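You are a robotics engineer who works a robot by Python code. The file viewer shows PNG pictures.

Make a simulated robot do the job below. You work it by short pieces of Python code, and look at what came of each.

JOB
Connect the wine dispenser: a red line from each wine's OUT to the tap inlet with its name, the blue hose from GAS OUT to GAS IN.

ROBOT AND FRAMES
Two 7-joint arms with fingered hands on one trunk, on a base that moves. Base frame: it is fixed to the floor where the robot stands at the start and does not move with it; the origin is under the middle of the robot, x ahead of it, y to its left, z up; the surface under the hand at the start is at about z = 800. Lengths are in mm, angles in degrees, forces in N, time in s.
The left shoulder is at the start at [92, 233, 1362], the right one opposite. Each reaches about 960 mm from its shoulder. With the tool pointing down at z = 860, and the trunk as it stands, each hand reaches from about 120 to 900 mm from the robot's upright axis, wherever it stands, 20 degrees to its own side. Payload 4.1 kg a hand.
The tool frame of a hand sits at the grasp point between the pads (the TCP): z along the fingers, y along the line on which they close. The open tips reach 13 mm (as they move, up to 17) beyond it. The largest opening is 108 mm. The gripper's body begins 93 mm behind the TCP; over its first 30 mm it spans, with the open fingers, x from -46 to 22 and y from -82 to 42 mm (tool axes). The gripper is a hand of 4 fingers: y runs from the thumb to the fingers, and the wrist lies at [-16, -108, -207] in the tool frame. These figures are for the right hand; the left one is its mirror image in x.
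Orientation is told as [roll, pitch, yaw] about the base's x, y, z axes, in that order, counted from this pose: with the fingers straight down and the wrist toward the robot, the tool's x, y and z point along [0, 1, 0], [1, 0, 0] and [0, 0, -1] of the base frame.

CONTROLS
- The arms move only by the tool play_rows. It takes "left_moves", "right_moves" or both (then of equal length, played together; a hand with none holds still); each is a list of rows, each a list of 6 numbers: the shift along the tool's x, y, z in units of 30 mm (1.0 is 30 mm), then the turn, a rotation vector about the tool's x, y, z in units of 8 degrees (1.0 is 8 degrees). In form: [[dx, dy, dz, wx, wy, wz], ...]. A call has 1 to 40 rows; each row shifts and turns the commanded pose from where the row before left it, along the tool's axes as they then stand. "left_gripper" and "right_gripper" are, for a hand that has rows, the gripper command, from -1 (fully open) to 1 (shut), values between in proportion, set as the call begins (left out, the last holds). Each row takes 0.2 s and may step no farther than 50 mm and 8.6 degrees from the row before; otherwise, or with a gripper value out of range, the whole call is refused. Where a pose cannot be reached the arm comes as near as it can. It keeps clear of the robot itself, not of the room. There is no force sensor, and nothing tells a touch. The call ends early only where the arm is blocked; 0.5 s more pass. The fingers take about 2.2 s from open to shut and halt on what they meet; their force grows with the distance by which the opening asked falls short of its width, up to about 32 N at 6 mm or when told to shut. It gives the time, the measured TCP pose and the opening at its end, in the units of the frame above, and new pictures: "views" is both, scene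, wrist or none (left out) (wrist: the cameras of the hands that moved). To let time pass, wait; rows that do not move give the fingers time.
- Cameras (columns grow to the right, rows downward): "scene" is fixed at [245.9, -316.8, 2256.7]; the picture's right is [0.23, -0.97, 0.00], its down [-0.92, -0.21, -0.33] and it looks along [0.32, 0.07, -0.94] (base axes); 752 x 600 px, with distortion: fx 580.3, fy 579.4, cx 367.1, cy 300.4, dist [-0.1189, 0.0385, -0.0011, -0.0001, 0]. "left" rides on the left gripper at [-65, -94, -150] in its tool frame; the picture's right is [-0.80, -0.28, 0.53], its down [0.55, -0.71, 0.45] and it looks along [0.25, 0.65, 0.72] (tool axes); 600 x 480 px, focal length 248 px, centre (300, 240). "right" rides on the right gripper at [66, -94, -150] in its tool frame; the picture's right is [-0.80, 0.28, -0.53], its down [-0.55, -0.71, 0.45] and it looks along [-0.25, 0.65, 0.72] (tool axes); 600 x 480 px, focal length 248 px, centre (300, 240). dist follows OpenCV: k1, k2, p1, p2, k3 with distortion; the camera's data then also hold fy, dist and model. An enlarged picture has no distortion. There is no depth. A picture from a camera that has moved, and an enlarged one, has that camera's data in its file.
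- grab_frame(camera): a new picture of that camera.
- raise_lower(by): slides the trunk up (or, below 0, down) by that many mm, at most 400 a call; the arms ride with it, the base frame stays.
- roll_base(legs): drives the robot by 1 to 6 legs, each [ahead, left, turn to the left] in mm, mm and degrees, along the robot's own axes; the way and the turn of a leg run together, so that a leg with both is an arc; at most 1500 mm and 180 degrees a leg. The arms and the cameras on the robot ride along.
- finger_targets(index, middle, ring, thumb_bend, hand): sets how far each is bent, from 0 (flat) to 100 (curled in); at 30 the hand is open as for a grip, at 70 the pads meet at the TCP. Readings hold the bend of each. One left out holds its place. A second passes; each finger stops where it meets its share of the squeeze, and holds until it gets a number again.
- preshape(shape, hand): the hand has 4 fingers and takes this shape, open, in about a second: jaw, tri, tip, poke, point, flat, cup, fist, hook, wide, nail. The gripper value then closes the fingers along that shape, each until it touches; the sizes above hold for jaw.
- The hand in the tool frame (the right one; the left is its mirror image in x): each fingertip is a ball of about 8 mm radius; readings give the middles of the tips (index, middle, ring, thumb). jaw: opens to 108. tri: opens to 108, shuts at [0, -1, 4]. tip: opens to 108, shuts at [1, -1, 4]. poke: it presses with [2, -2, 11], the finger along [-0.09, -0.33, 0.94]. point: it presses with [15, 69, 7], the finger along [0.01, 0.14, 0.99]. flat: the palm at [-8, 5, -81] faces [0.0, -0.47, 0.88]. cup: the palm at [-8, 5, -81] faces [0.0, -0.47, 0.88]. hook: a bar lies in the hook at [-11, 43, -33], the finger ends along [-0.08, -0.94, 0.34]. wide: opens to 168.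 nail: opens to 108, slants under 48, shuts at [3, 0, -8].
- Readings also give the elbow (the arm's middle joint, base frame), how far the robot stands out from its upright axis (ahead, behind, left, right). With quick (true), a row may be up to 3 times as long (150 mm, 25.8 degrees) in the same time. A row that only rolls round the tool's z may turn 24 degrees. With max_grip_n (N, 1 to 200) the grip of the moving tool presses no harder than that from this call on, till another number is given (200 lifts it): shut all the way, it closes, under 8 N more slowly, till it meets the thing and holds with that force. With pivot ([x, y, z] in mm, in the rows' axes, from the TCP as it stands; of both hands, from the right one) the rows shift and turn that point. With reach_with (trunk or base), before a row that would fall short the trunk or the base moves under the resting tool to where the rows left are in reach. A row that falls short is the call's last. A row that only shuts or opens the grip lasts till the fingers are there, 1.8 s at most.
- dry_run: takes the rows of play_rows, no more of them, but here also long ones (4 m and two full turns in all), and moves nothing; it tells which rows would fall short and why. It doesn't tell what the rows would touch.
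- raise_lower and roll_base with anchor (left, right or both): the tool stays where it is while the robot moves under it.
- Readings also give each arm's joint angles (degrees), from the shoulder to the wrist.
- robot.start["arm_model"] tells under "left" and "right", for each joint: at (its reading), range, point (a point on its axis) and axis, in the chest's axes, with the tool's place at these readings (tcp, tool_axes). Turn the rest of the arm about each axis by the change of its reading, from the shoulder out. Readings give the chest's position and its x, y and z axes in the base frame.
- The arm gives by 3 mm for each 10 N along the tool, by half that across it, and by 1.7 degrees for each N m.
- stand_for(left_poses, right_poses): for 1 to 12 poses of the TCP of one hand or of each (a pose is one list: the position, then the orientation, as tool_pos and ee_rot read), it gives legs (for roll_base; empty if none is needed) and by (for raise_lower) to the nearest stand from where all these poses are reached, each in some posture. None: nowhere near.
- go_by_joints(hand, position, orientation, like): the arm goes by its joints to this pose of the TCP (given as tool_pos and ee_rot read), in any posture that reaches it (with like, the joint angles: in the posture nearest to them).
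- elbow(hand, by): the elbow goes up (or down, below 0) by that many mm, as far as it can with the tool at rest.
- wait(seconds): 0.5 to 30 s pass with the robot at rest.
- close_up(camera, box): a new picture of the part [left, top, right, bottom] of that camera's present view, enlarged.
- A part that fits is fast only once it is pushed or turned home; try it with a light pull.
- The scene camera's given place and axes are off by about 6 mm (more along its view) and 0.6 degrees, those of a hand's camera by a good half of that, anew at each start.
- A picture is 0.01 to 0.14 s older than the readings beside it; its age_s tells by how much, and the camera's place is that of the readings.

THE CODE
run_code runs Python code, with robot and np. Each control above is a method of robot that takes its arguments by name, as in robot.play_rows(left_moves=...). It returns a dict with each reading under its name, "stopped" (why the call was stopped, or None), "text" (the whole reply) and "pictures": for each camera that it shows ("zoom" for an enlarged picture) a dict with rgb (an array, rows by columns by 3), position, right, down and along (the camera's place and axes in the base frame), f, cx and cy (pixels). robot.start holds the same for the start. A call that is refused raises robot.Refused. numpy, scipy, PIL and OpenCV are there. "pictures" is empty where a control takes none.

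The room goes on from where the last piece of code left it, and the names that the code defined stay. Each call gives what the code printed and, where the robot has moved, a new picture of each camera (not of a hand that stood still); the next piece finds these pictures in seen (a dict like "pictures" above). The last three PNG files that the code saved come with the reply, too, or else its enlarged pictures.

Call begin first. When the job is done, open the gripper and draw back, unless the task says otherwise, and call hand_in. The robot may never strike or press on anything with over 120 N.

Request:
begin()

```text
The code runs in /workdir/runs/start0.
t: 0.0
left_tool_pos: [651.4, 120.0, 1366.1]
left_ee_rot: [0.1, 0.1, 0.0]
left_grip_width: 107.4
left_shape: jaw
left_bend: [30.0, 30.0, 30.0, 30.0]
left_fingertips: [[-9.1, 60.8, 3.9], [9.9, 61.5, 4.3], [28.0, 62.2, 0.0], [6.9, -60.7, 1.9]]
left_joint angles: [84.2, 49.5, -46.1, 112.5, 66.8, -104.1, 71.6]
left_elbow: [427.1, 415.0, 1405.5]
right_tool_pos: [505.5, -446.9, 1301.6]
right_ee_rot: [0.1, 0.0, 0.0]
right_grip_width: 107.4
right_shape: jaw
right_bend: [30.0, 30.0, 30.0, 30.0]
right_fingertips: [[9.1, 61.1, 4.3], [-10.2, 61.6, 3.8], [-28.1, 62.8, -0.7], [-7.1, -60.2, 1.6]]
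right_joint angles: [16.0, 130.8, -16.0, 130.7, 96.9, -37.1, 44.5]
right_elbow: [65.4, -534.6, 1590.2]
trunk travel left (down, up): [-850.0, 90.0]
robot x, y, heading: [-2.8, 0.6, 0.4]
stands out: [734.0, 289.0, 489.0, 620.0]
chest position: [4.8, -1.8, 1343.8]
chest axes: [[1.0, 0.0, -0.0034], [0.0, 1.0, 0.001], [0.0034, -0.001, 1.0]]
at 0 s; pictures: scene, right, left
```

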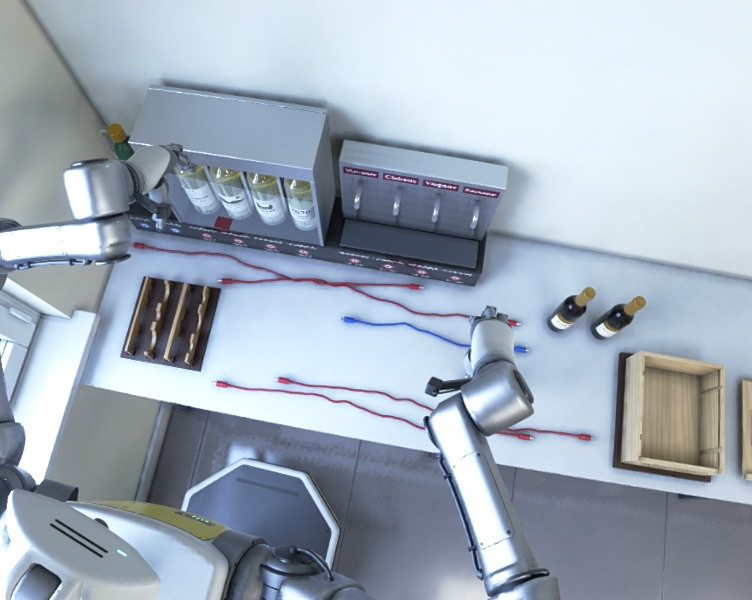

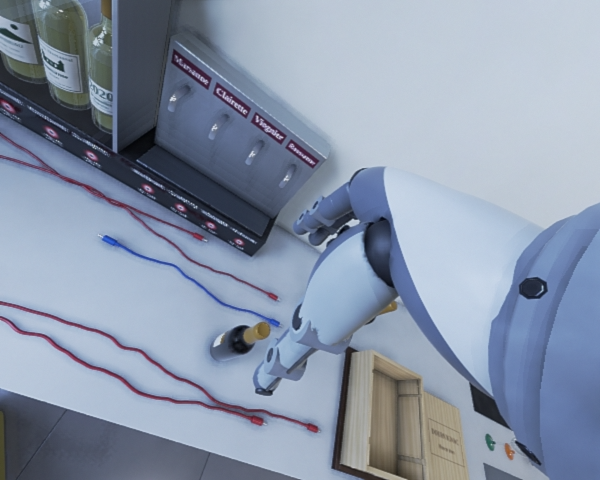

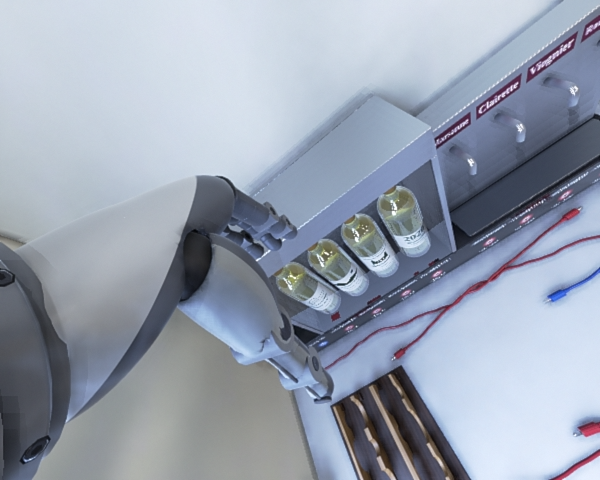

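```python
import numpy as np, cv2
from PIL import Image
print(robot.start.keys())
print(robot.start['arm_model'])
for k,v in robot.start['pictures'].items():
    print(k,{a:b for a,b in v.items() if a!='rgb'})
r=robot.close_up(camera='scene',box=[120,190,320,300])
Image.fromarray(r['pictures']['zoom']['rgb']).save('a.png')
r=robot.close_up(camera='scene',box=[310,220,530,360])
Image.fromarray(r['pictures']['zoom']['rgb']).save('b.png')
r=robot.close_up(camera='right',box=[0,80,300,300])
Image.fromarray(r['pictures']['zoom']['rgb']).save('c.png')
print({a:b for a,b in r['pictures']['zoom'].items() if a!='rgb'})
print(r['text'])
```

```text
dict_keys(['stopped', 'text', 't', 'left_tool_pos', 'left_ee_rot', 'left_grip_width', 'left_shape', 'left_bend', 'left_fingertips', 'left_joint angles', 'left_elbow', 'right_tool_pos', 'right_ee_rot', 'right_grip_width', 'right_shape', 'right_bend', 'right_fingertips', 'right_joint angles', 'right_elbow', 'trunk travel left (down, up)', 'robot x, y, heading', 'stands out', 'chest position', 'chest axes', 'pictures', 'arm_model'])
{'left': {'at': [84.22, 49.52, -46.1, 112.49, 66.78, -104.1, 71.58], 'range': [[-66.0, 170.0], [-23.0, 147.0], [-147.0, 147.0], [2.0, 144.0], [-164.0, 164.0], [-115.0, 115.0], [-172.0, 172.0]], 'point': [[65.4, 167.0, 0.4], [87.0, 234.9, 19.0], [183.5, 296.5, 28.1], [423.0, 415.7, 63.3], [463.1, 324.9, 111.2], [533.8, 139.0, 234.0], [567.1, 139.0, 190.3]], 'axis': [[0.001, -0.9556, -0.2945], [0.0975, -0.293, 0.9511], [-0.8404, -0.5361, -0.079], [0.2994, -0.3378, -0.8923], [-0.0959, 0.9199, -0.3804], [-0.7544, -0.3164, -0.5751], [-0.6064, 0.0007, 0.7951]], 'slides': [False, False, False, False, False, False, False], 'tcp': [643.2, 122.6, 27.7], 'tool_axes': [[0.0, 1.0, -0.0009], [1.0, 0.0, 0.0058], [0.0058, -0.0009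, -1.0]]}, 'right': {'at': [16.02, 130.76, -16.01, 130.73, 96.86, -37.07, 44.52], 'range': [[-66.0, 170.0], [-23.0, 147.0], [-147.0, 147.0], [2.0, 144.0], [-164.0, 164.0], [-115.0, 115.0], [-172.0, 172.0]], 'point': [[65.4, -164.3, 0.7], [71.4, -237.6, 1.6], [58.5, -325.1, 74.9], [59.7, -532.2, 247.9], [164.7, -507.9, 224.9], [386.5, -459.7, 168.9], [419.9, -459.7, 125.2]], 'axis': [[-0.001, -0.955, 0.2965], [-0.9603, -0.0818, -0.2668], [-0.1125, -0.7614, 0.6385], [0.0193, 0.6407, 0.7675], [0.8263, 0.422, -0.3731], [0.5566, -0.7133, 0.4259], [0.6073, -0.0005, -0.7945]], 'slides': [False, False, False, False, False, False, False], 'tcp': [496.1, -443.6, -37.3], 'tool_axes': [[0.0007, 1.0, -0.0002], [1.0, -0.0007, 0.0069], [0.0069, -0.0002, -1.0]]}}
scene {'position': array([ 245.9, -316.8, 2256.7]), 'right': array([ 0.2252, -0.9743,  0.    ]), 'down': array([-0.9199, -0.2127, -0.3295]), 'along': array([ 0.321 ,  0.0742, -0.9442]), 'f': 580.3, 'cx': 367.1, 'cy': 300.4, 'fy': 579.4, 'dist': array([-1.189e-01,  3.850e-02, -1.100e-03, -1.000e-04,  0.000e+00]), 'model': 'radial', 'age_s': 0.084}
right {'position': array([ 412. , -382. , 1452.4]), 'right': array([ 0.2829, -0.7988,  0.5309]), 'down': array([-0.7054, -0.5483, -0.4492]), 'along': array([ 0.6499, -0.2475, -0.7186]), 'f': 248.5, 'cx': 300.0, 'cy': 240.0, 'age_s': 0.085}
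left {'position': array([ 560.5,   53.8, 1517.9]), 'right': array([-0.2839, -0.797 , -0.5331]), 'down': array([-0.7069,  0.5496, -0.4452]), 'along': array([ 0.6478,  0.2505, -0.7195]), 'f': 248.5, 'cx': 300.0, 'cy': 240.0, 'age_s': 0.089}
{'position': array([ 412. , -382. , 1452.4]), 'right': array([ 0.2829, -0.7988,  0.5309]), 'down': array([-0.7054, -0.5483, -0.4492]), 'along': array([ 0.6499, -0.2475, -0.7186]), 'f': 497.0, 'cx': 600.0, 'cy': 340.0, 'age_s': 0.085}
2.00 times; it has an f, cx and cy of its own
at 0 s; pictures: a.png, b.png, c.png
```

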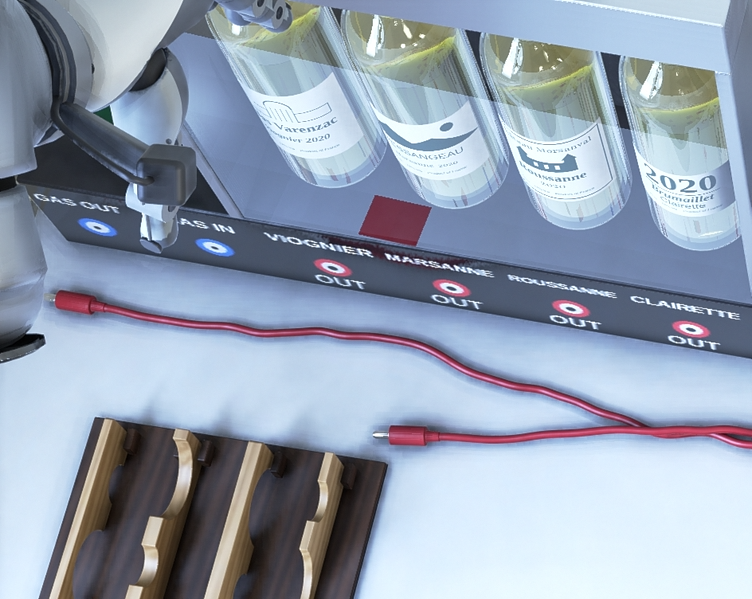

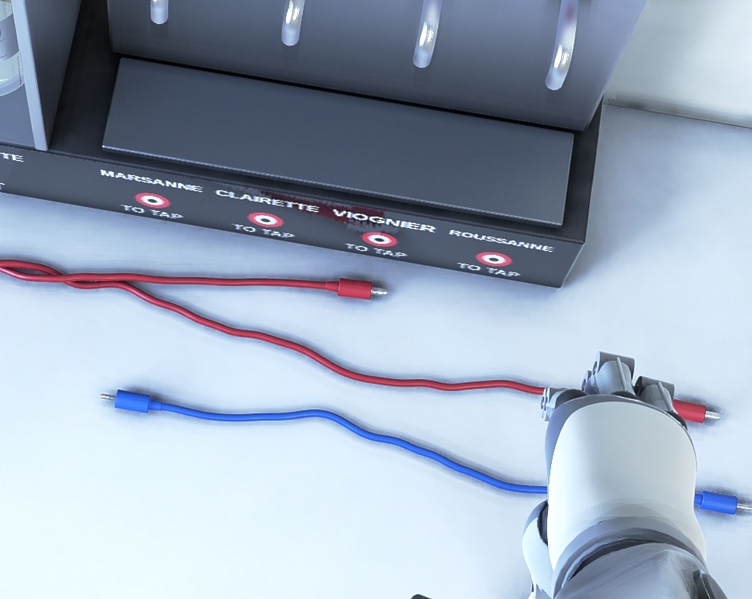

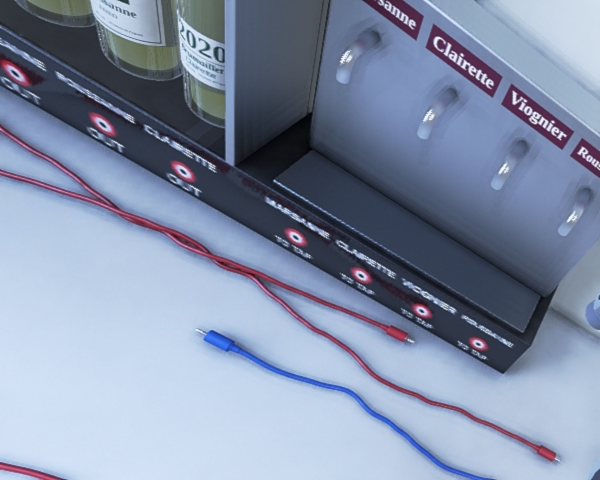

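```python
from scipy.spatial.transform import Rotation as Rot
np.set_printoptions(precision=1,suppress=True,linewidth=160)
R0=np.array([[0,1,0],[1,0,0],[0,0,-1.]]).T
def rpy2R(rpy): return Rot.from_euler('xyz',rpy,degrees=True).as_matrix()@R0
def R2rpy(R): return Rot.from_matrix(R@R0.T).as_euler('xyz',degrees=True)
def camK(c): return np.array([[c['f'],0,c['cx']],[0,c.get('fy',c['f']),c['cy']],[0,0,1.]])
def camR(c):
    M=np.array([c['right'],c['down'],c['along']],float)
    u,s,vt=np.linalg.svd(M); return u@vt
def ray(c,uv):
    if 'dist' in c and c['dist'] is not None:
        p=cv2.undistortPoints(np.array([[uv]],float),camK(c),np.array(c['dist'],float))[0,0]
    else: p=[(uv[0]-c['cx'])/c['f'],(uv[1]-c['cy'])/c.get('fy',c['f'])]
    d=camR(c).T@np.array([p[0],p[1],1.]); return np.array(c['position'],float),d/np.linalg.norm(d)
def onz(c,uv,z):
    o,d=ray(c,uv); return o+d*(z-o[2])/d[2]
def onplane(c,uv,p,n):
    o,d=ray(c,uv); return o+d*np.dot(np.array(p)-o,n)/np.dot(d,n)
def tri(obs):
    A=np.zeros((3,3));b=np.zeros(3);rs=[ray(c,uv) for c,uv in obs]
    for o,d in rs:
        M=np.eye(3)-np.outer(d,d);A+=M;b+=M@o
    p=np.linalg.solve(A,b)
    return p,[round(float(np.linalg.norm(np.cross(p-o,d))),1) for o,d in rs]
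def proj(c,P):
    P=np.atleast_2d(np.array(P,float)); q=(P-np.array(c['position']))@camR(c).T
    dist=np.array(c['dist'],float) if 'dist' in c and c['dist'] is not None else np.zeros(5)
    return cv2.projectPoints(q.reshape(-1,1,3),np.zeros(3),np.zeros(3),camK(c),dist)[0].reshape(-1,2)
def zoom(cam,box,name=None):
    z=robot.close_up(camera=cam,box=[int(b) for b in box])['pictures']['zoom']
    if name: Image.fromarray(z['rgb']).save(name)
    return z
S0=robot.start['pictures']
za=zoom('scene',[120,190,320,300]);zb=zoom('scene',[310,220,530,360]);zc=zoom('right',[0,80,300,300])
print(za['rgb'].shape,{a:b for a,b in za.items() if a!='rgb'})
for n,a,b in [('Rous out',(za,(571,309)),(zc,(103,125))),('Cl out',(za,(690,329)),(zc,(182,172))),('Mar out',(za,(451,288)),(zc,(14,73))),('Mar tap',(zb,(152,201)),(zc,(295,237))),('Cl tap',(zb,(265,220)),(zc,(361,275))),('V tap',(zb,(379,239)),(zc,(421,311))),('R tap',(zb,(493,259)),(zc,(477,344))),('red plug',(zb,(356,289)),(zc,(397,334))),('blue plug',(zb,(133,401)),(zc,(219,341))),('corner',(zb,(561,287)),(zc,(505,373)))]:
    print(n,*tri([a,b]))
zl=zoom('left',[280,150,600,400],'a.png')
zs=zoom('scene',[190,330,420,480],'b.png')
zs2=zoom('scene',[420,330,650,480],'c.png')
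```

```text
(599, 752, 3) {'position': array([ 245.9, -316.8, 2256.7]), 'right': array([ 0.2, -1. ,  0. ]), 'down': array([-0.9, -0.2, -0.3]), 'along': array([ 0.3,  0.1, -0.9]), 'f': 2116.8, 'cx': 923.9, 'cy': 506.5, 'age_s': 0.084}
Rous out [820.8  88.7 820.4] [6.0, 6.0]
Cl out [828.3   0.5 813.1] [6.0, 6.0]
Mar out [814.  178.5 825.8] [6.8, 6.8]
Mar tap [ 839.9 -141.5  803.9] [4.1, 4.1]
Cl tap [ 850.7 -233.5  792.4] [2.3, 2.3]
V tap [ 863.1 -327.4  776.4] [0.8, 0.8]
R tap [ 868.1 -423.3  774.2] [1.8, 1.8]
red plug [ 832.7 -317.3  733.1] [1.5, 1.5]
blue plug [ 680.5 -163.1  768.7] [6.6, 6.6]
corner [ 864.3 -485.7  753.3] [4.3, 4.3]
at 0 s; pictures: a.png, b.png, c.png
```

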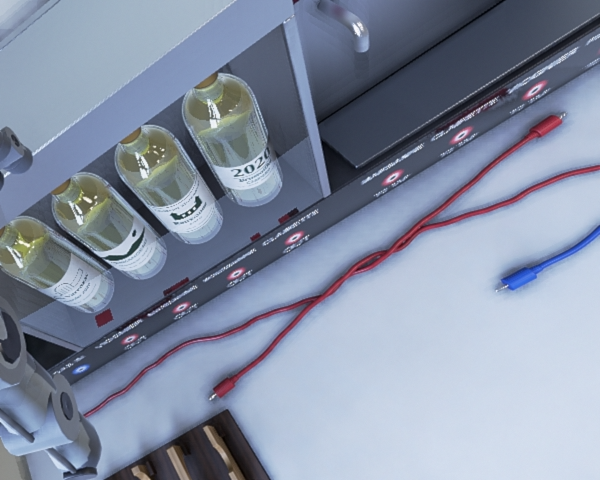

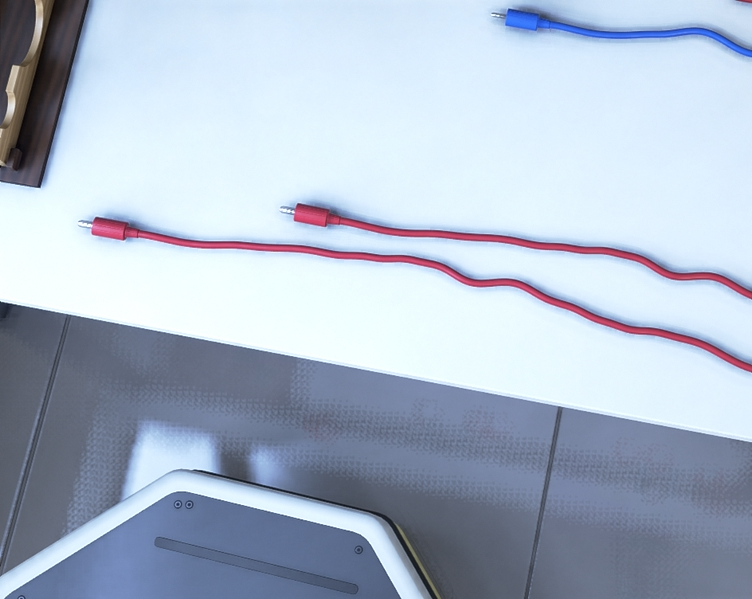

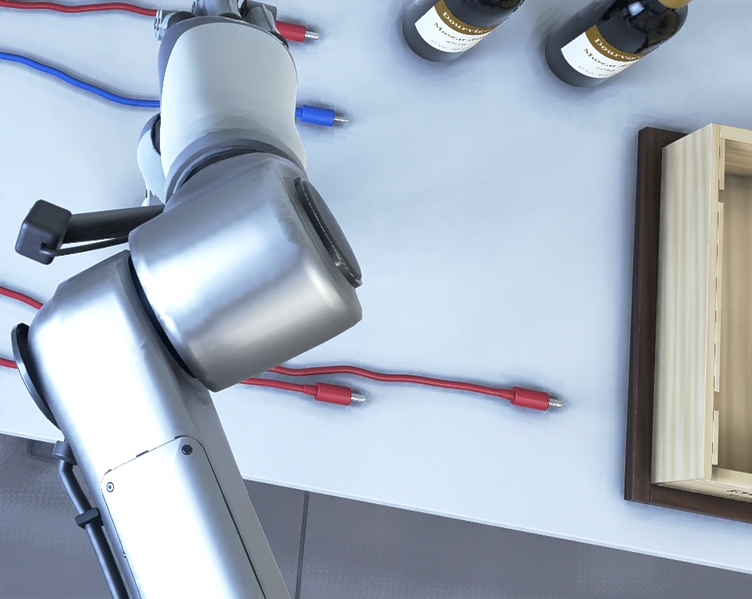

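```python
for n,a,b,c in [('Rous out',(za,(571,309)),(zc,(103,125)),(zl,(237,275))),('Cl out',(za,(690,329)),(zc,(182,172)),(zl,(295,237))),('Mar out',(za,(451,288)),(zc,(14,73)),(zl,(181,309))),('Mar tap',(zb,(152,201)),(zc,(295,237)),(zl,(394,177))),('Cl tap',(zb,(265,220)),(zc,(361,275)),(zl,(462,135))),('V tap',(zb,(379,239)),(zc,(421,311)),(zl,(537,89))),('red plug',(zb,(356,289)),(zc,(397,334)),(zl,(545,127))),('blue plug',(zb,(133,401)),(zc,(219,341)),(zl,(519,279)))]:
    print(n,*tri([b,c]),*tri([a,b,c]))
for n,c,uv in [('gasout',za,(97,227)),('gasin',za,(214,247)),('Vout',za,(332,268)),('Mout',za,(451,288)),('Rout',za,(571,309)),('Cout',za,(690,329)),('Mtap',zb,(152,201)),('Ctap',zb,(265,220)),('Vtap',zb,(379,239)),('Rtap',zb,(493,259))]:
    print(n,onz(c,uv,845))
for n,c,uv in [('A1',za,(74,301)),('B1',za,(408,435)),('B2',zb,(356,289)),('A2',zb,(688,411)),('blue1',zb,(133,401)),('blue2',zb,(718,502)),('C1',zs,(110,229)),('D1',zs,(312,214)),('C2',zs2,(333,393)),('D2',zs2,(531,398)),('corner',zb,(561,287)),('cornerL',za,(68,240)),('edge',zs,(0,302)),('edge',zs,(751,440)),('rack',za,(96,418)),('rack',za,(388,463)),('rack',zs,(40,187))]:
    print(n,onz(c,uv,806))
```

```text
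Rous out [800.4  72.1 844.5] [1.1, 1.1] [806.6  75.3 843.3] [10.5, 5.6, 5.6]
Cl out [804.8 -17.6 846.2] [3.3, 3.3] [810.3 -14.6 845.9] [10.3, 7.6, 4.7]
Mar out [796.5 163.1 844.1] [1.1, 1.1] [803.1 166.7 842.2] [10.6, 5.6, 5.7]
Mar tap [ 810.6 -156.1  848.1] [2.8, 2.8] [ 815.3 -153.8  848.7] [9.6, 6.9, 4.0]
Cl tap [ 815.8 -244.8  847.1] [2.6, 2.6] [ 820.  -242.6  848.4] [9.2, 6.7, 3.7]
V tap [ 818.5 -333.7  849. ] [3.6, 3.6] [ 822.7 -331.5  850.7] [9.7, 8.0, 3.5]
red plug [ 789.  -323.9  811.4] [2.6, 2.6] [ 792.9 -321.8  813.6] [9.4, 7.1, 3.1]
blue plug [ 658.9 -176.4  813.9] [2.2, 2.2] [ 662.6 -174.2  818.4] [9.9, 7.5, 2.7]
gasout [801.5 440.1 845. ]
gasin [805.5 350.2 845. ]
Vout [808.8 260.  845. ]
Mout [813.  169.9 845. ]
Rout [816.6  79.6 845. ]
Cout [820.8  -9.2 845. ]
Mtap [ 826.2 -149.1  845. ]
Ctap [ 830.4 -238.3  845. ]
Vtap [ 834.8 -327.6  845. ]
Rtap [ 838.3 -416.5  845. ]
A1 [754.6 456.2 806. ]
B1 [708.  178.9 806. ]
B2 [ 805.3 -318.5  806. ]
A2 [ 764.5 -588.   806. ]
blue1 [ 675.9 -169.   806. ]
blue2 [ 697.9 -620.6  806. ]
C1 [435.  106.5 806. ]
D1 [482.2 -45.  806. ]
C2 [ 477.7 -664.3  806. ]
D2 [ 508.8 -816.   806. ]
corner [ 843.4 -475.7  806. ]
cornerL [801.6 478.6 806. ]
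edge [361.2 172.3 806. ]
edge [ 390.4 -416.2  806. ]
rack [669.  406.9 806. ]
rack [683.7 186.5 806. ]
rack [454.5 170.9 806. ]
at 0 s; pictures: none, as the robot has not moved
```

```python
sc=S0['scene']
for uv in [(82,383),(97,315),(120,240),(490,232),(750,280),(752,505)]:
    print(uv,onz(sc,uv,800))
AM=robot.start['arm_model']
class St: pass
st=St(); st.r=dict(robot.start)
def upd(r):
    for k,v in r.items():
        if k not in('pictures','text'): st.r[k]=v
    return r
def pose(h): return np.array(st.r[h+'_tool_pos'],float),rpy2R(st.r[h+'_ee_rot'])
def chest():
    return np.array(st.r['chest position'],float),np.array(st.r['chest axes'],float).T
def fk(h,q,ch=None):
    m=AM[h]; R=np.eye(3); t=np.zeros(3); pts=[];axs=[]
    for i in range(7):
        p=np.array(m['point'][i]);a=np.array(m['axis'][i]);a=a/np.linalg.norm(a)
        pts.append(R@p+t);axs.append(R@a)
        Ri=Rot.from_rotvec(a*np.radians(q[i]-m['at'][i])).as_matrix()
        t=R@(p-Ri@p)+t; R=R@Ri
    P=R@np.array(m['tcp'])+t; RR=R@np.array(m['tool_axes']).T
    cp,cR=ch if ch is not None else chest()
    return cR@P+cp,cR@RR,np.array(pts)@cR.T+cp,np.array(axs)@cR.T
def ik(h,P,R,q0,ch=None,it=100,margin=4):
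    q=np.array(q0,float); rg=np.array(AM[h]['range'])
    for k in range(it):
        p,r,pts,axs=fk(h,q,ch)
        e=np.r_[(P-p)/300,Rot.from_matrix(R@r.T).as_rotvec()]
        if np.linalg.norm(e)<1e-3: break
        J=np.vstack([np.cross(axs,p-pts).T/300,axs.T])
        for _ in range(3):
            dq=J.T@np.linalg.solve(J@J.T+0.003*np.eye(6),e)
            qn=q+np.degrees(dq)*min(1,0.3/max(1e-9,np.abs(dq).max()))
            bad=(qn<rg[:,0]+margin)|(qn>rg[:,1]-margin)
            if not bad.any(): break
            J[:,bad]=0
        q=np.clip(qn,rg[:,0]+margin,rg[:,1]-margin)
    return q,np.linalg.norm(e)
for h in('left','right'):
    p,r,pts,axs=fk(h,st.r[h+'_joint angles']);print(p,R2rpy(r));print(pts)
z=zoom('scene',[0,100,250,420],'a.png')
z=zoom('scene',[270,260,370,310],'b.png')
z=zoom('scene',[380,255,440,303],'c.png')
```

```text
(82, 383) [350.6 470.4 800. ]
(97, 315) [535.6 499.3 800. ]
(120, 240) [759.9 518.  800. ]
(490, 232) [1015.8 -491.1  800. ]
(750, 280) [ 1044.  -1244.6   800. ]
(752, 505) [  427.8 -1263.8   800. ]
[ 648.   120.6 1369.1] [-0.  -0.1 -0. ]
[[  70.2  165.2 1344.1]
 [  91.9  233.1 1362.7]
 [ 188.4  294.7 1371.5]
 [ 428.1  413.8 1405.9]
 [ 468.3  322.9 1453.6]
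 [ 539.4  136.8 1575.9]
 [ 572.5  136.9 1532.1]]
[ 500.7 -445.7 1304.5] [ 0.  -0.2 -0.1]
[[  70.2 -166.1 1344.1]
 [  76.2 -239.4 1344.9]
 [  63.5 -326.9 1418.2]
 [  65.3 -534.1 1591.2]
 [ 170.3 -509.8 1567.8]
 [ 391.9 -461.8 1511.1]
 [ 425.1 -461.8 1467.3]]
at 0 s; pictures: a.png, b.png, c.png
```

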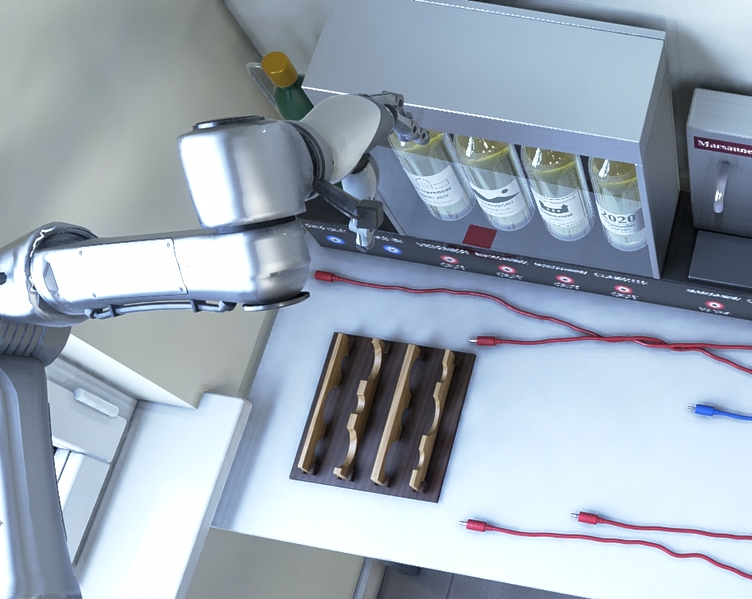

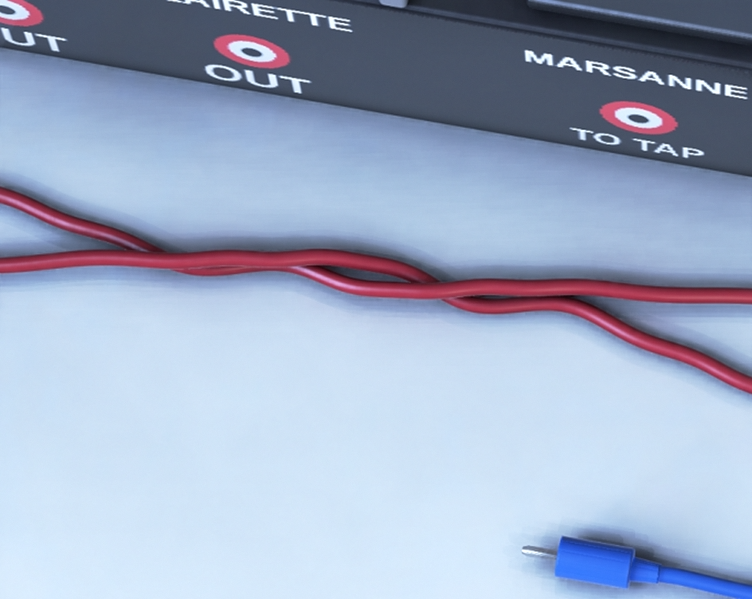

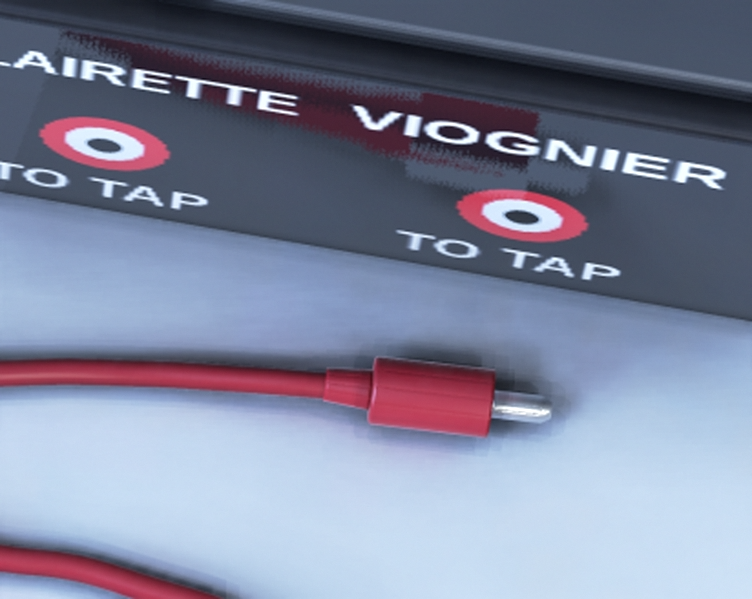

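```python
def show(h):
    print(h,'pos',st.r[h+'_tool_pos'],'rot',st.r[h+'_ee_rot'],'w',st.r[h+'_grip_width'],'q',st.r[h+'_joint angles'],'stopped',st.r.get('stopped'))
def grip(h,g,n=1,**kw):
    r=upd(robot.play_rows(**{h+'_moves':[[0]*6]*n,h+'_gripper':g},**kw)); return r
for shp in ['tri','nail','tip']:
    r=upd(robot.preshape(shape=shp,hand='right'))
    print(shp,st.r['right_fingertips'],st.r['right_bend'])
    for g in (0.2,0.5,0.7):
        grip('right',g)
        print(g,st.r['right_grip_width'],st.r['right_fingertips'],st.r['right_bend'])
    zoom('right',[200,180,400,340],shp+'.png')
print(st.r['t'])
```

```text
tri [[9.6, 60.6, 4.0], [-10.2, 61.6, 3.8], [-26.2, -6.6, -56.5], [-7.1, -60.2, 1.6]] [30.0, 30.0, 94.0, 31.0]
0.2 43.1 [[8.8, 29.2, 3.7], [-10.2, 28.9, 3.8], [-27.6, -7.9, -60.4], [-2.6, -30.4, 3.5]] [54.0, 54.0, 95.0, 53.0]
0.5 27.5 [[8.9, 17.9, 3.1], [-10.0, 17.5, 2.1], [-27.1, -6.8, -61.0], [-0.6, -15.6, 1.0]] [64.0, 64.0, 96.0, 60.0]
0.7 16.7 [[9.3, 15.6, 4.0], [-10.4, 15.1, 4.0], [-26.7, -7.3, -58.7], [0.1, -15.8, 3.3]] [64.0, 64.0, 95.0, 64.0]
nail [[1.2, 59.6, 4.4], [-9.8, -5.5, -47.0], [-26.7, -7.3, -58.7], [-7.1, -59.6, 1.6]] [31.0, 91.0, 95.0, 32.0]
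0.2 41.3 [[1.6, 26.0, -8.0], [-10.1, -3.9, -51.6], [-26.5, -8.1, -60.9], [-0.9, -29.2, -9.5]] [63.0, 93.0, 96.0, 31.0]
0.5 25.6 [[2.4, 20.9, -6.9], [-9.3, -3.9, -51.2], [-27.7, -8.0, -59.7], [-0.6, -22.0, -9.3]] [68.0, 93.0, 95.0, 29.0]
0.7 15.7 [[2.0, 15.9, -7.1], [-9.3, -3.9, -51.2], [-27.0, -7.9, -59.5], [1.2, -15.1, -8.8]] [71.0, 93.0, 95.0, 30.0]
tip [[-0.4, 59.3, 4.0], [-9.3, -3.9, -51.2], [-27.0, -7.9, -59.5], [-6.3, -59.8, 2.1]] [31.0, 93.0, 95.0, 32.0]
0.2 41.7 [[1.0, 27.8, 4.3], [-9.3, -5.4, -50.3], [-26.6, -8.1, -60.8], [-1.4, -29.3, 3.0]] [54.0, 93.0, 95.0, 54.0]
0.5 25.1 [[0.1, 20.4, 4.0], [-9.0, -4.1, -50.8], [-26.6, -8.1, -60.8], [-0.5, -19.7, 2.7]] [61.0, 93.0, 95.0, 61.0]
0.7 14.2 [[8.1, 6.2, 1.8], [-9.3, -4.1, -52.9], [-27.2, -8.1, -62.1], [1.1, -7.4, 1.0]] [71.0, 94.0, 96.0, 65.0]
15.8
at 16 s; pictures: scene, right, tri.png, nail.png, tip.png
```

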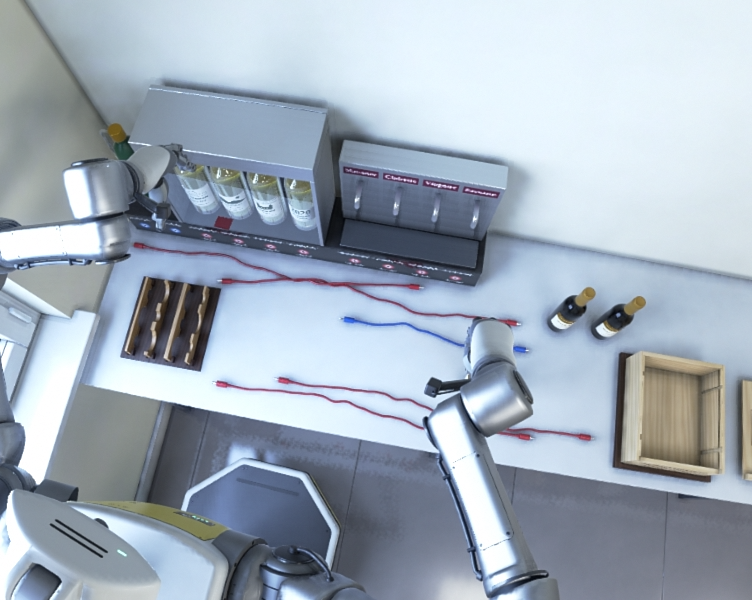

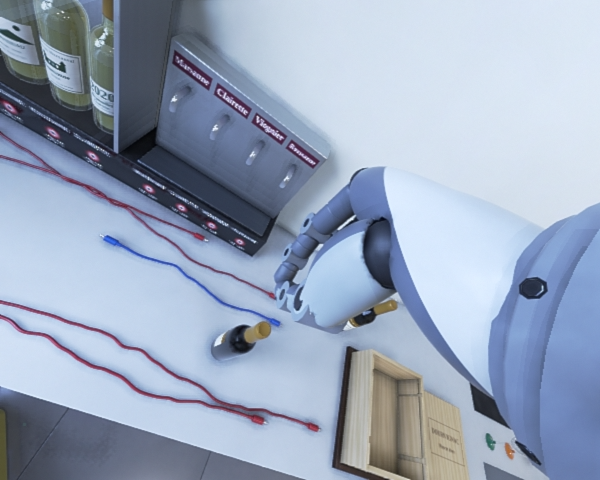

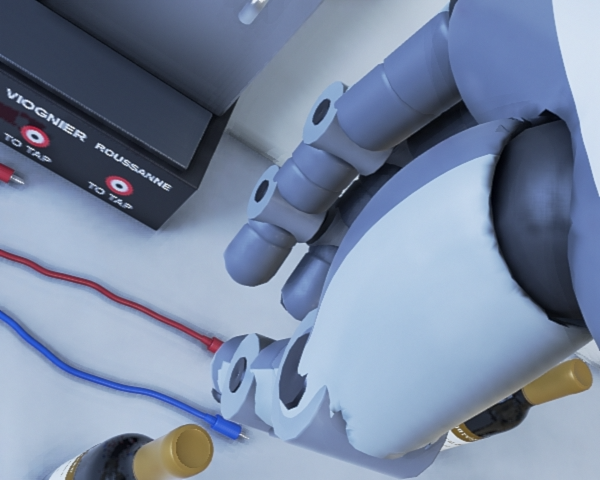

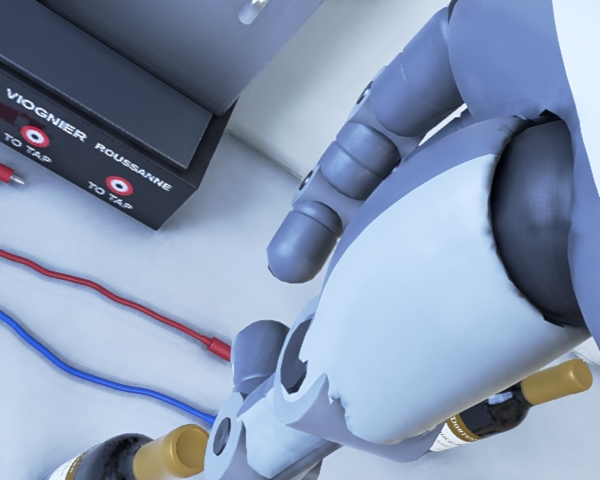

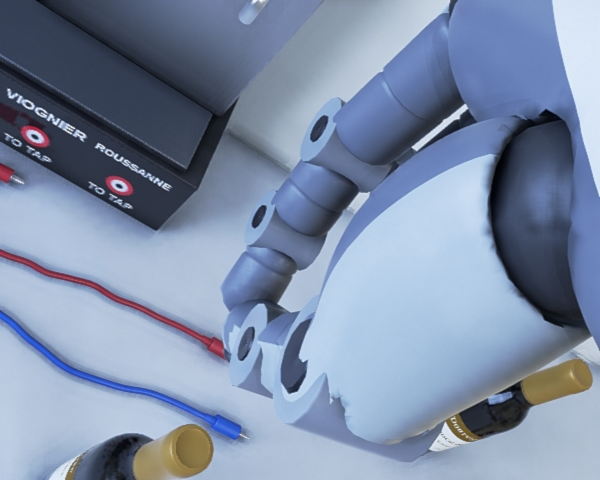

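```python
upd(robot.wait(seconds=1)); print(st.r['right_grip_width'],st.r['right_fingertips'],st.r['right_bend'])
for g in (0.3,0.5,0.6,0.7,0.8,1.0,0.3):
    grip('right',g,n=5)
    print(g,st.r['right_grip_width'],st.r['right_fingertips'],st.r['right_bend'],st.r['t'])
    if g in(0.7,1.0): zoom('right',[200,180,400,340],'g%d.png'%(g*10))
print(st.r['text'] if 'text' in st.r else '')
```

```text
16.5 [[1.4, 15.2, 3.9], [-9.4, -4.2, -50.8], [-26.3, -8.1, -60.7], [0.3, -16.8, 2.4]] [63.0, 93.0, 95.0, 64.0]
0.3 36.7 [[-0.4, 25.5, 4.3], [-9.4, -4.2, -50.8], [-26.3, -8.1, -60.7], [-1.7, -26.9, 2.7]] [56.0, 93.0, 95.0, 57.0] 18.6
0.5 24.6 [[-0.2, 19.4, 4.6], [-10.1, -3.5, -50.7], [-26.3, -8.1, -60.7], [-1.1, -22.1, 3.0]] [60.0, 93.0, 95.0, 61.0] 20.2
0.6 20.2 [[-0.5, 18.3, 4.2], [-10.1, -3.5, -50.7], [-26.8, -7.3, -60.0], [-1.4, -18.9, 2.9]] [62.0, 93.0, 95.0, 62.0] 21.5
0.7 14.9 [[1.1, 14.6, 3.6], [-8.8, -4.0, -50.4], [-26.8, -7.3, -60.0], [0.6, -15.6, 3.6]] [64.0, 93.0, 95.0, 65.0] 22.9
0.8 8.7 [[0.9, 12.3, 4.9], [-8.9, -4.8, -50.6], [-27.3, -7.6, -60.0], [-0.2, -14.0, 3.8]] [65.0, 93.0, 95.0, 67.0] 24.4
1.0 0.0 [[2.4, 5.9, 4.6], [-8.6, -3.9, -60.7], [-25.9, -7.2, -70.1], [1.5, -2.4, 3.0]] [70.0, 99.0, 100.0, 70.0] 26.1
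0.3 35.7 [[0.6, 26.2, 5.0], [-9.0, -2.9, -50.4], [-27.1, -8.7, -59.7], [-1.7, -26.6, 3.0]] [56.0, 93.0, 95.0, 57.0] 28.3
t: 0.0
left_tool_pos: [651.4, 120.0, 1366.1]
left_ee_rot: [0.1, 0.1, 0.0]
left_grip_width: 107.4
left_shape: jaw
left_bend: [30.0, 30.0, 30.0, 30.0]
left_fingertips: [[-9.1, 60.8, 3.9], [9.9, 61.5, 4.3], [28.0, 62.2, 0.0], [6.9, -60.7, 1.9]]
left_joint angles: [84.2, 49.5, -46.1, 112.5, 66.8, -104.1, 71.6]
left_elbow: [427.1, 415.0, 1405.5]
right_tool_pos: [505.5, -446.9, 1301.6]
right_ee_rot: [0.1, 0.0, 0.0]
right_grip_width: 107.4
right_shape: jaw
right_bend: [30.0, 30.0, 30.0, 30.0]
right_fingertips: [[9.1, 61.1, 4.3], [-10.2, 61.6, 3.8], [-28.1, 62.8, -0.7], [-7.1, -60.2, 1.6]]
right_joint angles: [16.0, 130.8, -16.0, 130.7, 96.9, -37.1, 44.5]
right_elbow: [65.4, -534.6, 1590.2]
trunk travel left (down, up): [-850.0, 90.0]
robot x, y, heading: [-2.8, 0.6, 0.4]
stands out: [734.0, 289.0, 489.0, 620.0]
chest position: [4.8, -1.8, 1343.8]
chest axes: [[1.0, 0.0, -0.0034], [0.0, 1.0, 0.001], [0.0034, -0.001, 1.0]]
at 28 s; pictures: scene, right, g7.png, g10.png
```

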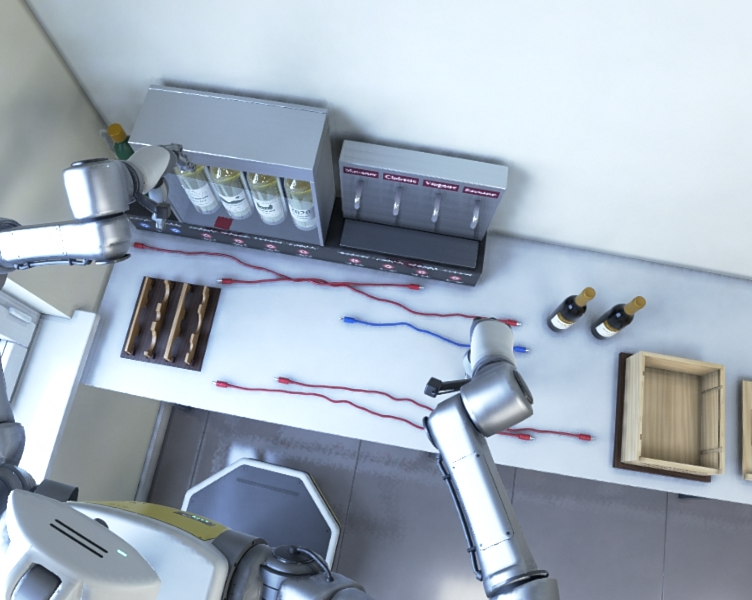

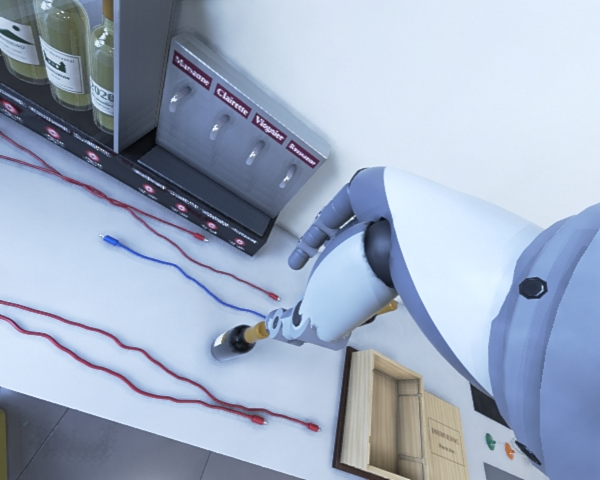

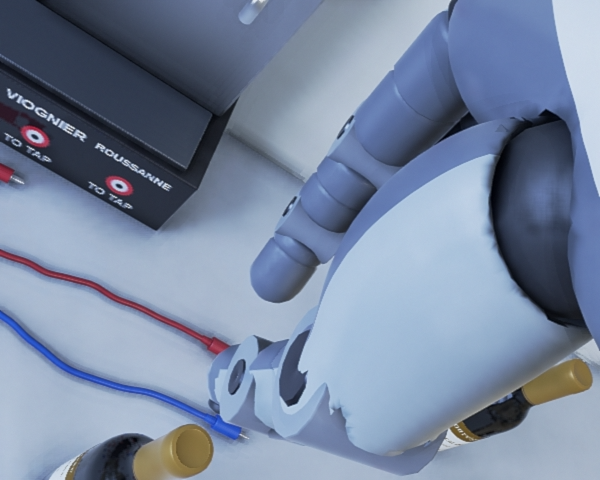

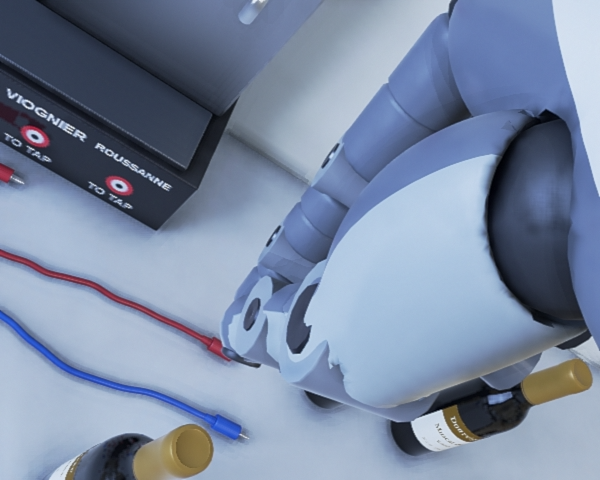

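```python
UP=np.array([0,0,1.])
def dvec(yaw): return np.array([np.cos(np.radians(yaw)),np.sin(np.radians(yaw)),0])
def graspR(h,yaw,tilt,roll=0,mode='index'):
    d=dvec(yaw);t=np.radians(tilt)
    z=-np.cos(t)*UP+np.sin(t)*d; x=np.cos(t)*d+np.sin(t)*UP
    if (h=='left')==(mode=='index'): x=-x
    R=np.array([x,np.cross(z,x),z]).T
    return Rot.from_rotvec(d*np.radians(roll)).as_matrix()@R
def chest_at(bx,by,hd,cz):
    Rz=Rot.from_euler('z',hd,degrees=True).as_matrix()
    return np.array([bx,by,0])+Rz@np.array([7.6,-2.4,cz]),Rz
rng=np.random.default_rng(0)
def sols(h,P,R,ch=None,n=12):
    rg=np.array(AM[h]['range']);out=[]
    for k in range(n):
        q0=rg[:,0]+(rg[:,1]-rg[:,0])*rng.uniform(.2,.8,7)
        q,e=ik(h,P,R,q0,ch,it=60)
        if e<2e-3:
            m=np.minimum(q-rg[:,0],rg[:,1]-q).min(); out.append((m,q))
    out.sort(key=lambda a:-a[0]); return out
import time
t0=time.time()
for h,mode,roll,P in [('left','index',0,(780,433,845)),('left','index',0,(790,160,845)),('left','index',0,(800,-156,845)),('left','index',0,(810,-420,845)),('right','index',0,(790,253,845)),('right','index',30,(790,253,845)),('right','index',0,(790,-17,845)),('right','index',0,(800,-330,845)),('left','ring',0,(790,253,845))]:
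    R=graspR(h,2.5,40,roll,mode)
    for ch in [(0,0,0,1340),(100,0,0,1250)]:
        s=sols(h,np.array(P),R,chest_at(*ch),8)
        print(h,mode,roll,P,ch,len(s),*( (round(s[0][0]),s[0][1],fk(h,s[0][1],chest_at(*ch))[2][[3,5]].round().tolist()) if s else ()))
print(time.time()-t0)
print(onz(sc,(245,460),250),onz(sc,(340,530),250))
```

```text
left index 0 (780, 433, 845) (0, 0, 0, 1340) 7 33 [ 31.1  19.1 -20.8  51.2 -24.7 -61.  139. ] [[308.0, 331.0, 1046.0], [639.0, 319.0, 993.0]]
left index 0 (780, 433, 845) (100, 0, 0, 1250) 6 34 [ 16.5  11.2  -2.2  88.5 -32.  -75.6 113.5] [[318.0, 304.0, 899.0], [639.0, 319.0, 993.0]]
left index 0 (790, 160, 845) (0, 0, 0, 1340) 8 15 [ 42.   -8.4 -12.3  32.5 -49.8 -68.7 150.8] [[340.0, 142.0, 1073.0], [649.0, 46.0, 993.0]]
left index 0 (790, 160, 845) (100, 0, 0, 1250) 7 18 [ 24.3  -5.3 -23.4  77.5 -45.8 -91.5 132.3] [[353.0, 177.0, 914.0], [649.0, 46.0, 993.0]]
left index 0 (800, -156, 845) (0, 0, 0, 1340) 0
left index 0 (800, -156, 845) (100, 0, 0, 1250) 0
left index 0 (810, -420, 845) (0, 0, 0, 1340) 0
left index 0 (810, -420, 845) (100, 0, 0, 1250) 0
right index 0 (790, 253, 845) (0, 0, 0, 1340) 0
right index 0 (790, 253, 845) (100, 0, 0, 1250) 0
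right index 30 (790, 253, 845) (0, 0, 0, 1340) 0
right index 30 (790, 253, 845) (100, 0, 0, 1250) 2 4 [  78.4  -18.6  -98.9   39.3   54.6  -72.  -161.3] [[480.0, -16.0, 1134.0], [644.0, 266.0, 1027.0]]
right index 0 (790, -17, 845) (0, 0, 0, 1340) 0
right index 0 (790, -17, 845) (100, 0, 0, 1250) 7 17 [  75.5   11.3  -89.7   66.  -143.    97.7   -2.1] [[560.0, -196.0, 1156.0], [640.0, 85.0, 993.0]]
right index 0 (800, -330, 845) (0, 0, 0, 1340) 8 21 [ 35.1  -1.8  10.1  44.6 -55.1 -51.6 128.1] [[321.0, -208.0, 1043.0], [650.0, -228.0, 993.0]]
right index 0 (800, -330, 845) (100, 0, 0, 1250) 7 32 [ 19.5  14.1 -19.6  88.4 -28.9 -83.  124.2] [[337.0, -314.0, 909.0], [650.0, -228.0, 993.0]]
left ring 0 (790, 253, 845) (0, 0, 0, 1340) 6 42 [  59.5   43.2 -105.1   58.3   33.    17.7   -3.2] [[396.0, 425.0, 1213.0], [665.0, 356.0, 1014.0]]
left ring 0 (790, 253, 845) (100, 0, 0, 1250) 7 63 [ 42.4  59.8 -66.8  80.8 -61.   18.9  71.4] [[401.0, 527.0, 1122.0], [665.0, 356.0, 1014.0]]
3.6540274620056152
[276.1 114.6 250. ] [ 131.  -252.4  250. ]
at 28 s; pictures: none, as the robot has not moved
```

```python
def best(h,P,R,ch,n=6):
    s=sols(h,np.array(P,float),R,chest_at(*ch),n)
    return s
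T=32
print('left hand, left-pointing picks')
for ch in [(50,0,0,1250),(50,-200,30,1250),(100,-300,45,1300),(100,-100,30,1340)]:
    for P,yaw in [((430,100,808),87),((700,173,808),100),((790,160,845),2.5),((790,-17,845),2.5)]:
        s=best('left',P,graspR('left',yaw,T),ch)
        print(ch,P,[(round(m),q.round().astype(int).tolist()) for m,q in s[:2]])
print('right hand, OUT')
for ch in [(100,100,0,1250),(120,100,15,1250)]:
  for roll in (0,30):
    for P,yaw in [((790,253,845),2.5),((790,160,845),2.5),((790,-17,845),2.5)]:
        s=best('right',P,graspR('right',yaw,T,roll),ch)
        print(ch,roll,P,[(round(m),q.round().astype(int).tolist()) for m,q in s[:2]])
```

```text
left hand, left-pointing picks
(50, 0, 0, 1250) (430, 100, 808) [(7, [60, 22, -85, 103, 100, -108, -75]), (7, [95, 8, -140, 83, -37, 67, 62])]
(50, 0, 0, 1250) (700, 173, 808) []
(50, 0, 0, 1250) (790, 160, 845) [(25, [74, 26, -89, 65, -136, 90, -14]), (14, [39, 6, -38, 68, -18, -101, 141])]
(50, 0, 0, 1250) (790, -17, 845) [(7, [51, -16, -10, 53, 135, 97, -53]), (5, [50, -18, -6, 54, 131, 96, -54])]
(50, -200, 30, 1250) (430, 100, 808) [(18, [91, 3, -129, 67, -63, 86, 47]), (16, [80, 8, -111, 66, -82, 99, 51])]
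(50, -200, 30, 1250) (700, 173, 808) []
(50, -200, 30, 1250) (790, 160, 845) [(8, [55, -15, 3, 44, 137, 67, -77]), (7, [55, -16, 5, 45, 135, 67, -78])]
(50, -200, 30, 1250) (790, -17, 845) []
(100, -300, 45, 1300) (430, 100, 808) []
(100, -300, 45, 1300) (700, 173, 808) []
(100, -300, 45, 1300) (790, 160, 845) []
(100, -300, 45, 1300) (790, -17, 845) []
(100, -100, 30, 1340) (430, 100, 808) [(5, [59, -2, -94, 57, -107, 110, 57])]
(100, -100, 30, 1340) (700, 173, 808) []
(100, -100, 30, 1340) (790, 160, 845) [(7, [51, -16, -62, 30, -9, -71, 148]), (4, [49, -19, -50, 27, -21, -68, 144])]
(100, -100, 30, 1340) (790, -17, 845) []
right hand, OUT
(100, 100, 0, 1250) 0 (790, 253, 845) []
(100, 100, 0, 1250) 0 (790, 160, 845) [(20, [86, -3, -104, 44, -117, 87, -9]), (18, [76, -1, -82, 47, -142, 97, -15])]
(100, 100, 0, 1250) 0 (790, -17, 845) [(17, [29, -6, -27, 75, -39, -97, 127]), (13, [32, 0, -36, 77, -29, -102, 133])]
(100, 100, 0, 1250) 30 (790, 253, 845) [(8, [47, -15, -43, 58, -3, -91, 162]), (6, [70, 3, -86, 69, 45, -82, -166])]
(100, 100, 0, 1250) 30 (790, 160, 845) [(39, [81, 16, -94, 66, -119, 69, 3]), (38, [85, 15, -101, 65, -113, 64, 5])]
(100, 100, 0, 1250) 30 (790, -17, 845) [(12, [36, 23, -47, 97, 16, -95, 160]), (9, [26, -14, -6, 88, -24, -90, 117])]
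(120, 100, 15, 1250) 0 (790, 253, 845) [(13, [76, 6, -86, 50, -133, 102, -5]), (12, [78, 8, -103, 72, 62, -101, -160])]
(120, 100, 15, 1250) 0 (790, 160, 845) [(18, [82, 21, -111, 91, 64, -97, -151]), (9, [30, -11, -24, 70, -43, -106, 138])]
(120, 100, 15, 1250) 0 (790, -17, 845) [(22, [77, 43, -102, 93, -128, 93, 9]), (20, [74, 44, -98, 93, -131, 95, 7])]
(120, 100, 15, 1250) 30 (790, 253, 845) [(31, [92, 19, -116, 71, -102, 60, 21]), (23, [96, 16, -124, 71, -95, 54, 22])]
(120, 100, 15, 1250) 30 (790, 160, 845) [(32, [67, 37, -79, 88, -132, 82, 11]), (26, [60, 36, -70, 88, -138, 88, 5])]
(120, 100, 15, 1250) 30 (790, -17, 845) [(30, [86, 55, -117, 101, -124, 55, 23]), (11, [19, 34, -34, 112, 12, -100, 161])]
at 28 s; pictures: none, as the robot has not moved
```

```python
def mkrows(P0,Ra,wps,step=35,ang=7):
    rows=[];P=np.array(P0,float);R=Ra
    for P1,R1 in wps:
        P1=np.array(P1,float); R1=R if R1 is None else R1
        rv=Rot.from_matrix(R.T@R1).as_rotvec()
        n=max(1,int(np.ceil(max(np.linalg.norm(P1-P)/step,np.degrees(np.linalg.norm(rv))/ang))))
        Rc=R
        for i in range(n):
            rows.append(list(Rc.T@(P1-P)/n/30)+list(np.degrees(rv)/n/8))
            Rc=Rc@Rot.from_rotvec(rv/n).as_matrix()
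        P,R=P1,R1
    return [[float(x) for x in r] for r in rows]
def dry(h,wps,**kw):
    rows=mkrows(*pose(h),wps,**kw)
    if len(rows)>40: rows=mkrows(*pose(h),wps,step=100,ang=20)
    r=robot.dry_run(**{h+'_moves':rows}); return r['text']
def move(h,wps,step=35,ang=7,quiet=False,**kw):
    rows=mkrows(*pose(h),wps,step,ang)
    for i in range(0,len(rows),40):
        r=upd(robot.play_rows(**{h+'_moves':rows[i:i+40]},**kw))
        if r['stopped']: print('STOPPED',r['stopped']); break
    P,R=pose(h); Pt=np.array(wps[-1][0],float)
    Rt=[w[1] for w in wps if w[1] is not None]
    ea=np.degrees(Rot.from_matrix(R.T@Rt[-1]).magnitude()) if Rt else 0
    if not quiet or r['stopped']: print(h,'at',P,'err',P-Pt,'ang %.1f'%ea,'w',st.r[h+'_grip_width'],'q',np.round(st.r[h+'_joint angles']),'elb',st.r[h+'_elbow'],'t',st.r['t'])
    return r
upd(robot.preshape(shape='tip',hand='left')); grip('left',0.3,n=6)
r=upd(robot.roll_base(legs=[[0,-150,0],[70,0,0]])); print(r['text'])
print(dry('left',[((640,150,1100),graspR('left',-40,20)),((690,200,960),graspR('left',2.5,32))]))
```

```text
t: 35.3
left_tool_pos: [725.3, -28.6, 1366.5]
left_ee_rot: [0.2, 0.2, 0.0]
left_grip_width: 38.0
left_shape: tip
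left_bend: [56.0, 93.0, 95.0, 56.0]
left_fingertips: [[0.6, 25.6, 3.8], [9.9, -4.5, -50.2], [26.1, -7.6, -59.8], [1.9, -26.5, 3.0]]
left_joint angles: [84.2, 49.8, -45.9, 112.9, 67.1, -104.4, 71.7]
left_elbow: [497.9, 269.9, 1405.6]
right_tool_pos: [577.3, -593.8, 1302.7]
right_ee_rot: [0.2, 0.1, 0.0]
right_grip_width: 35.5
right_shape: tip
right_bend: [56.0, 93.0, 95.0, 57.0]
right_fingertips: [[0.6, 26.2, 5.0], [-9.0, -2.9, -50.4], [-27.1, -8.7, -59.7], [-1.7, -26.6, 3.0]]
right_joint angles: [16.8, 131.1, -16.4, 131.1, 97.4, -37.1, 44.4]
right_elbow: [134.6, -681.7, 1592.2]
trunk travel left (down, up): [-850.0, 90.0]
robot x, y, heading: [72.7, -151.2, 0.1]
stands out: [706.0, 289.0, 490.0, 619.0]
chest position: [78.4, -150.6, 1342.8]
chest axes: [[1.0, 0.0004, -0.0051], [-0.0004, 1.0, 0.0014], [0.0051, -0.0014, 1.0]]
every row is in reach
left fingertips at the last pose, as now bent (base frame): [[689.0, 227.0, 957.0], [653.0, 195.0, 998.0], [634.0, 191.0, 997.0], [689.0, 173.0, 956.0]]
at 35 s; pictures: scene, right, left
```

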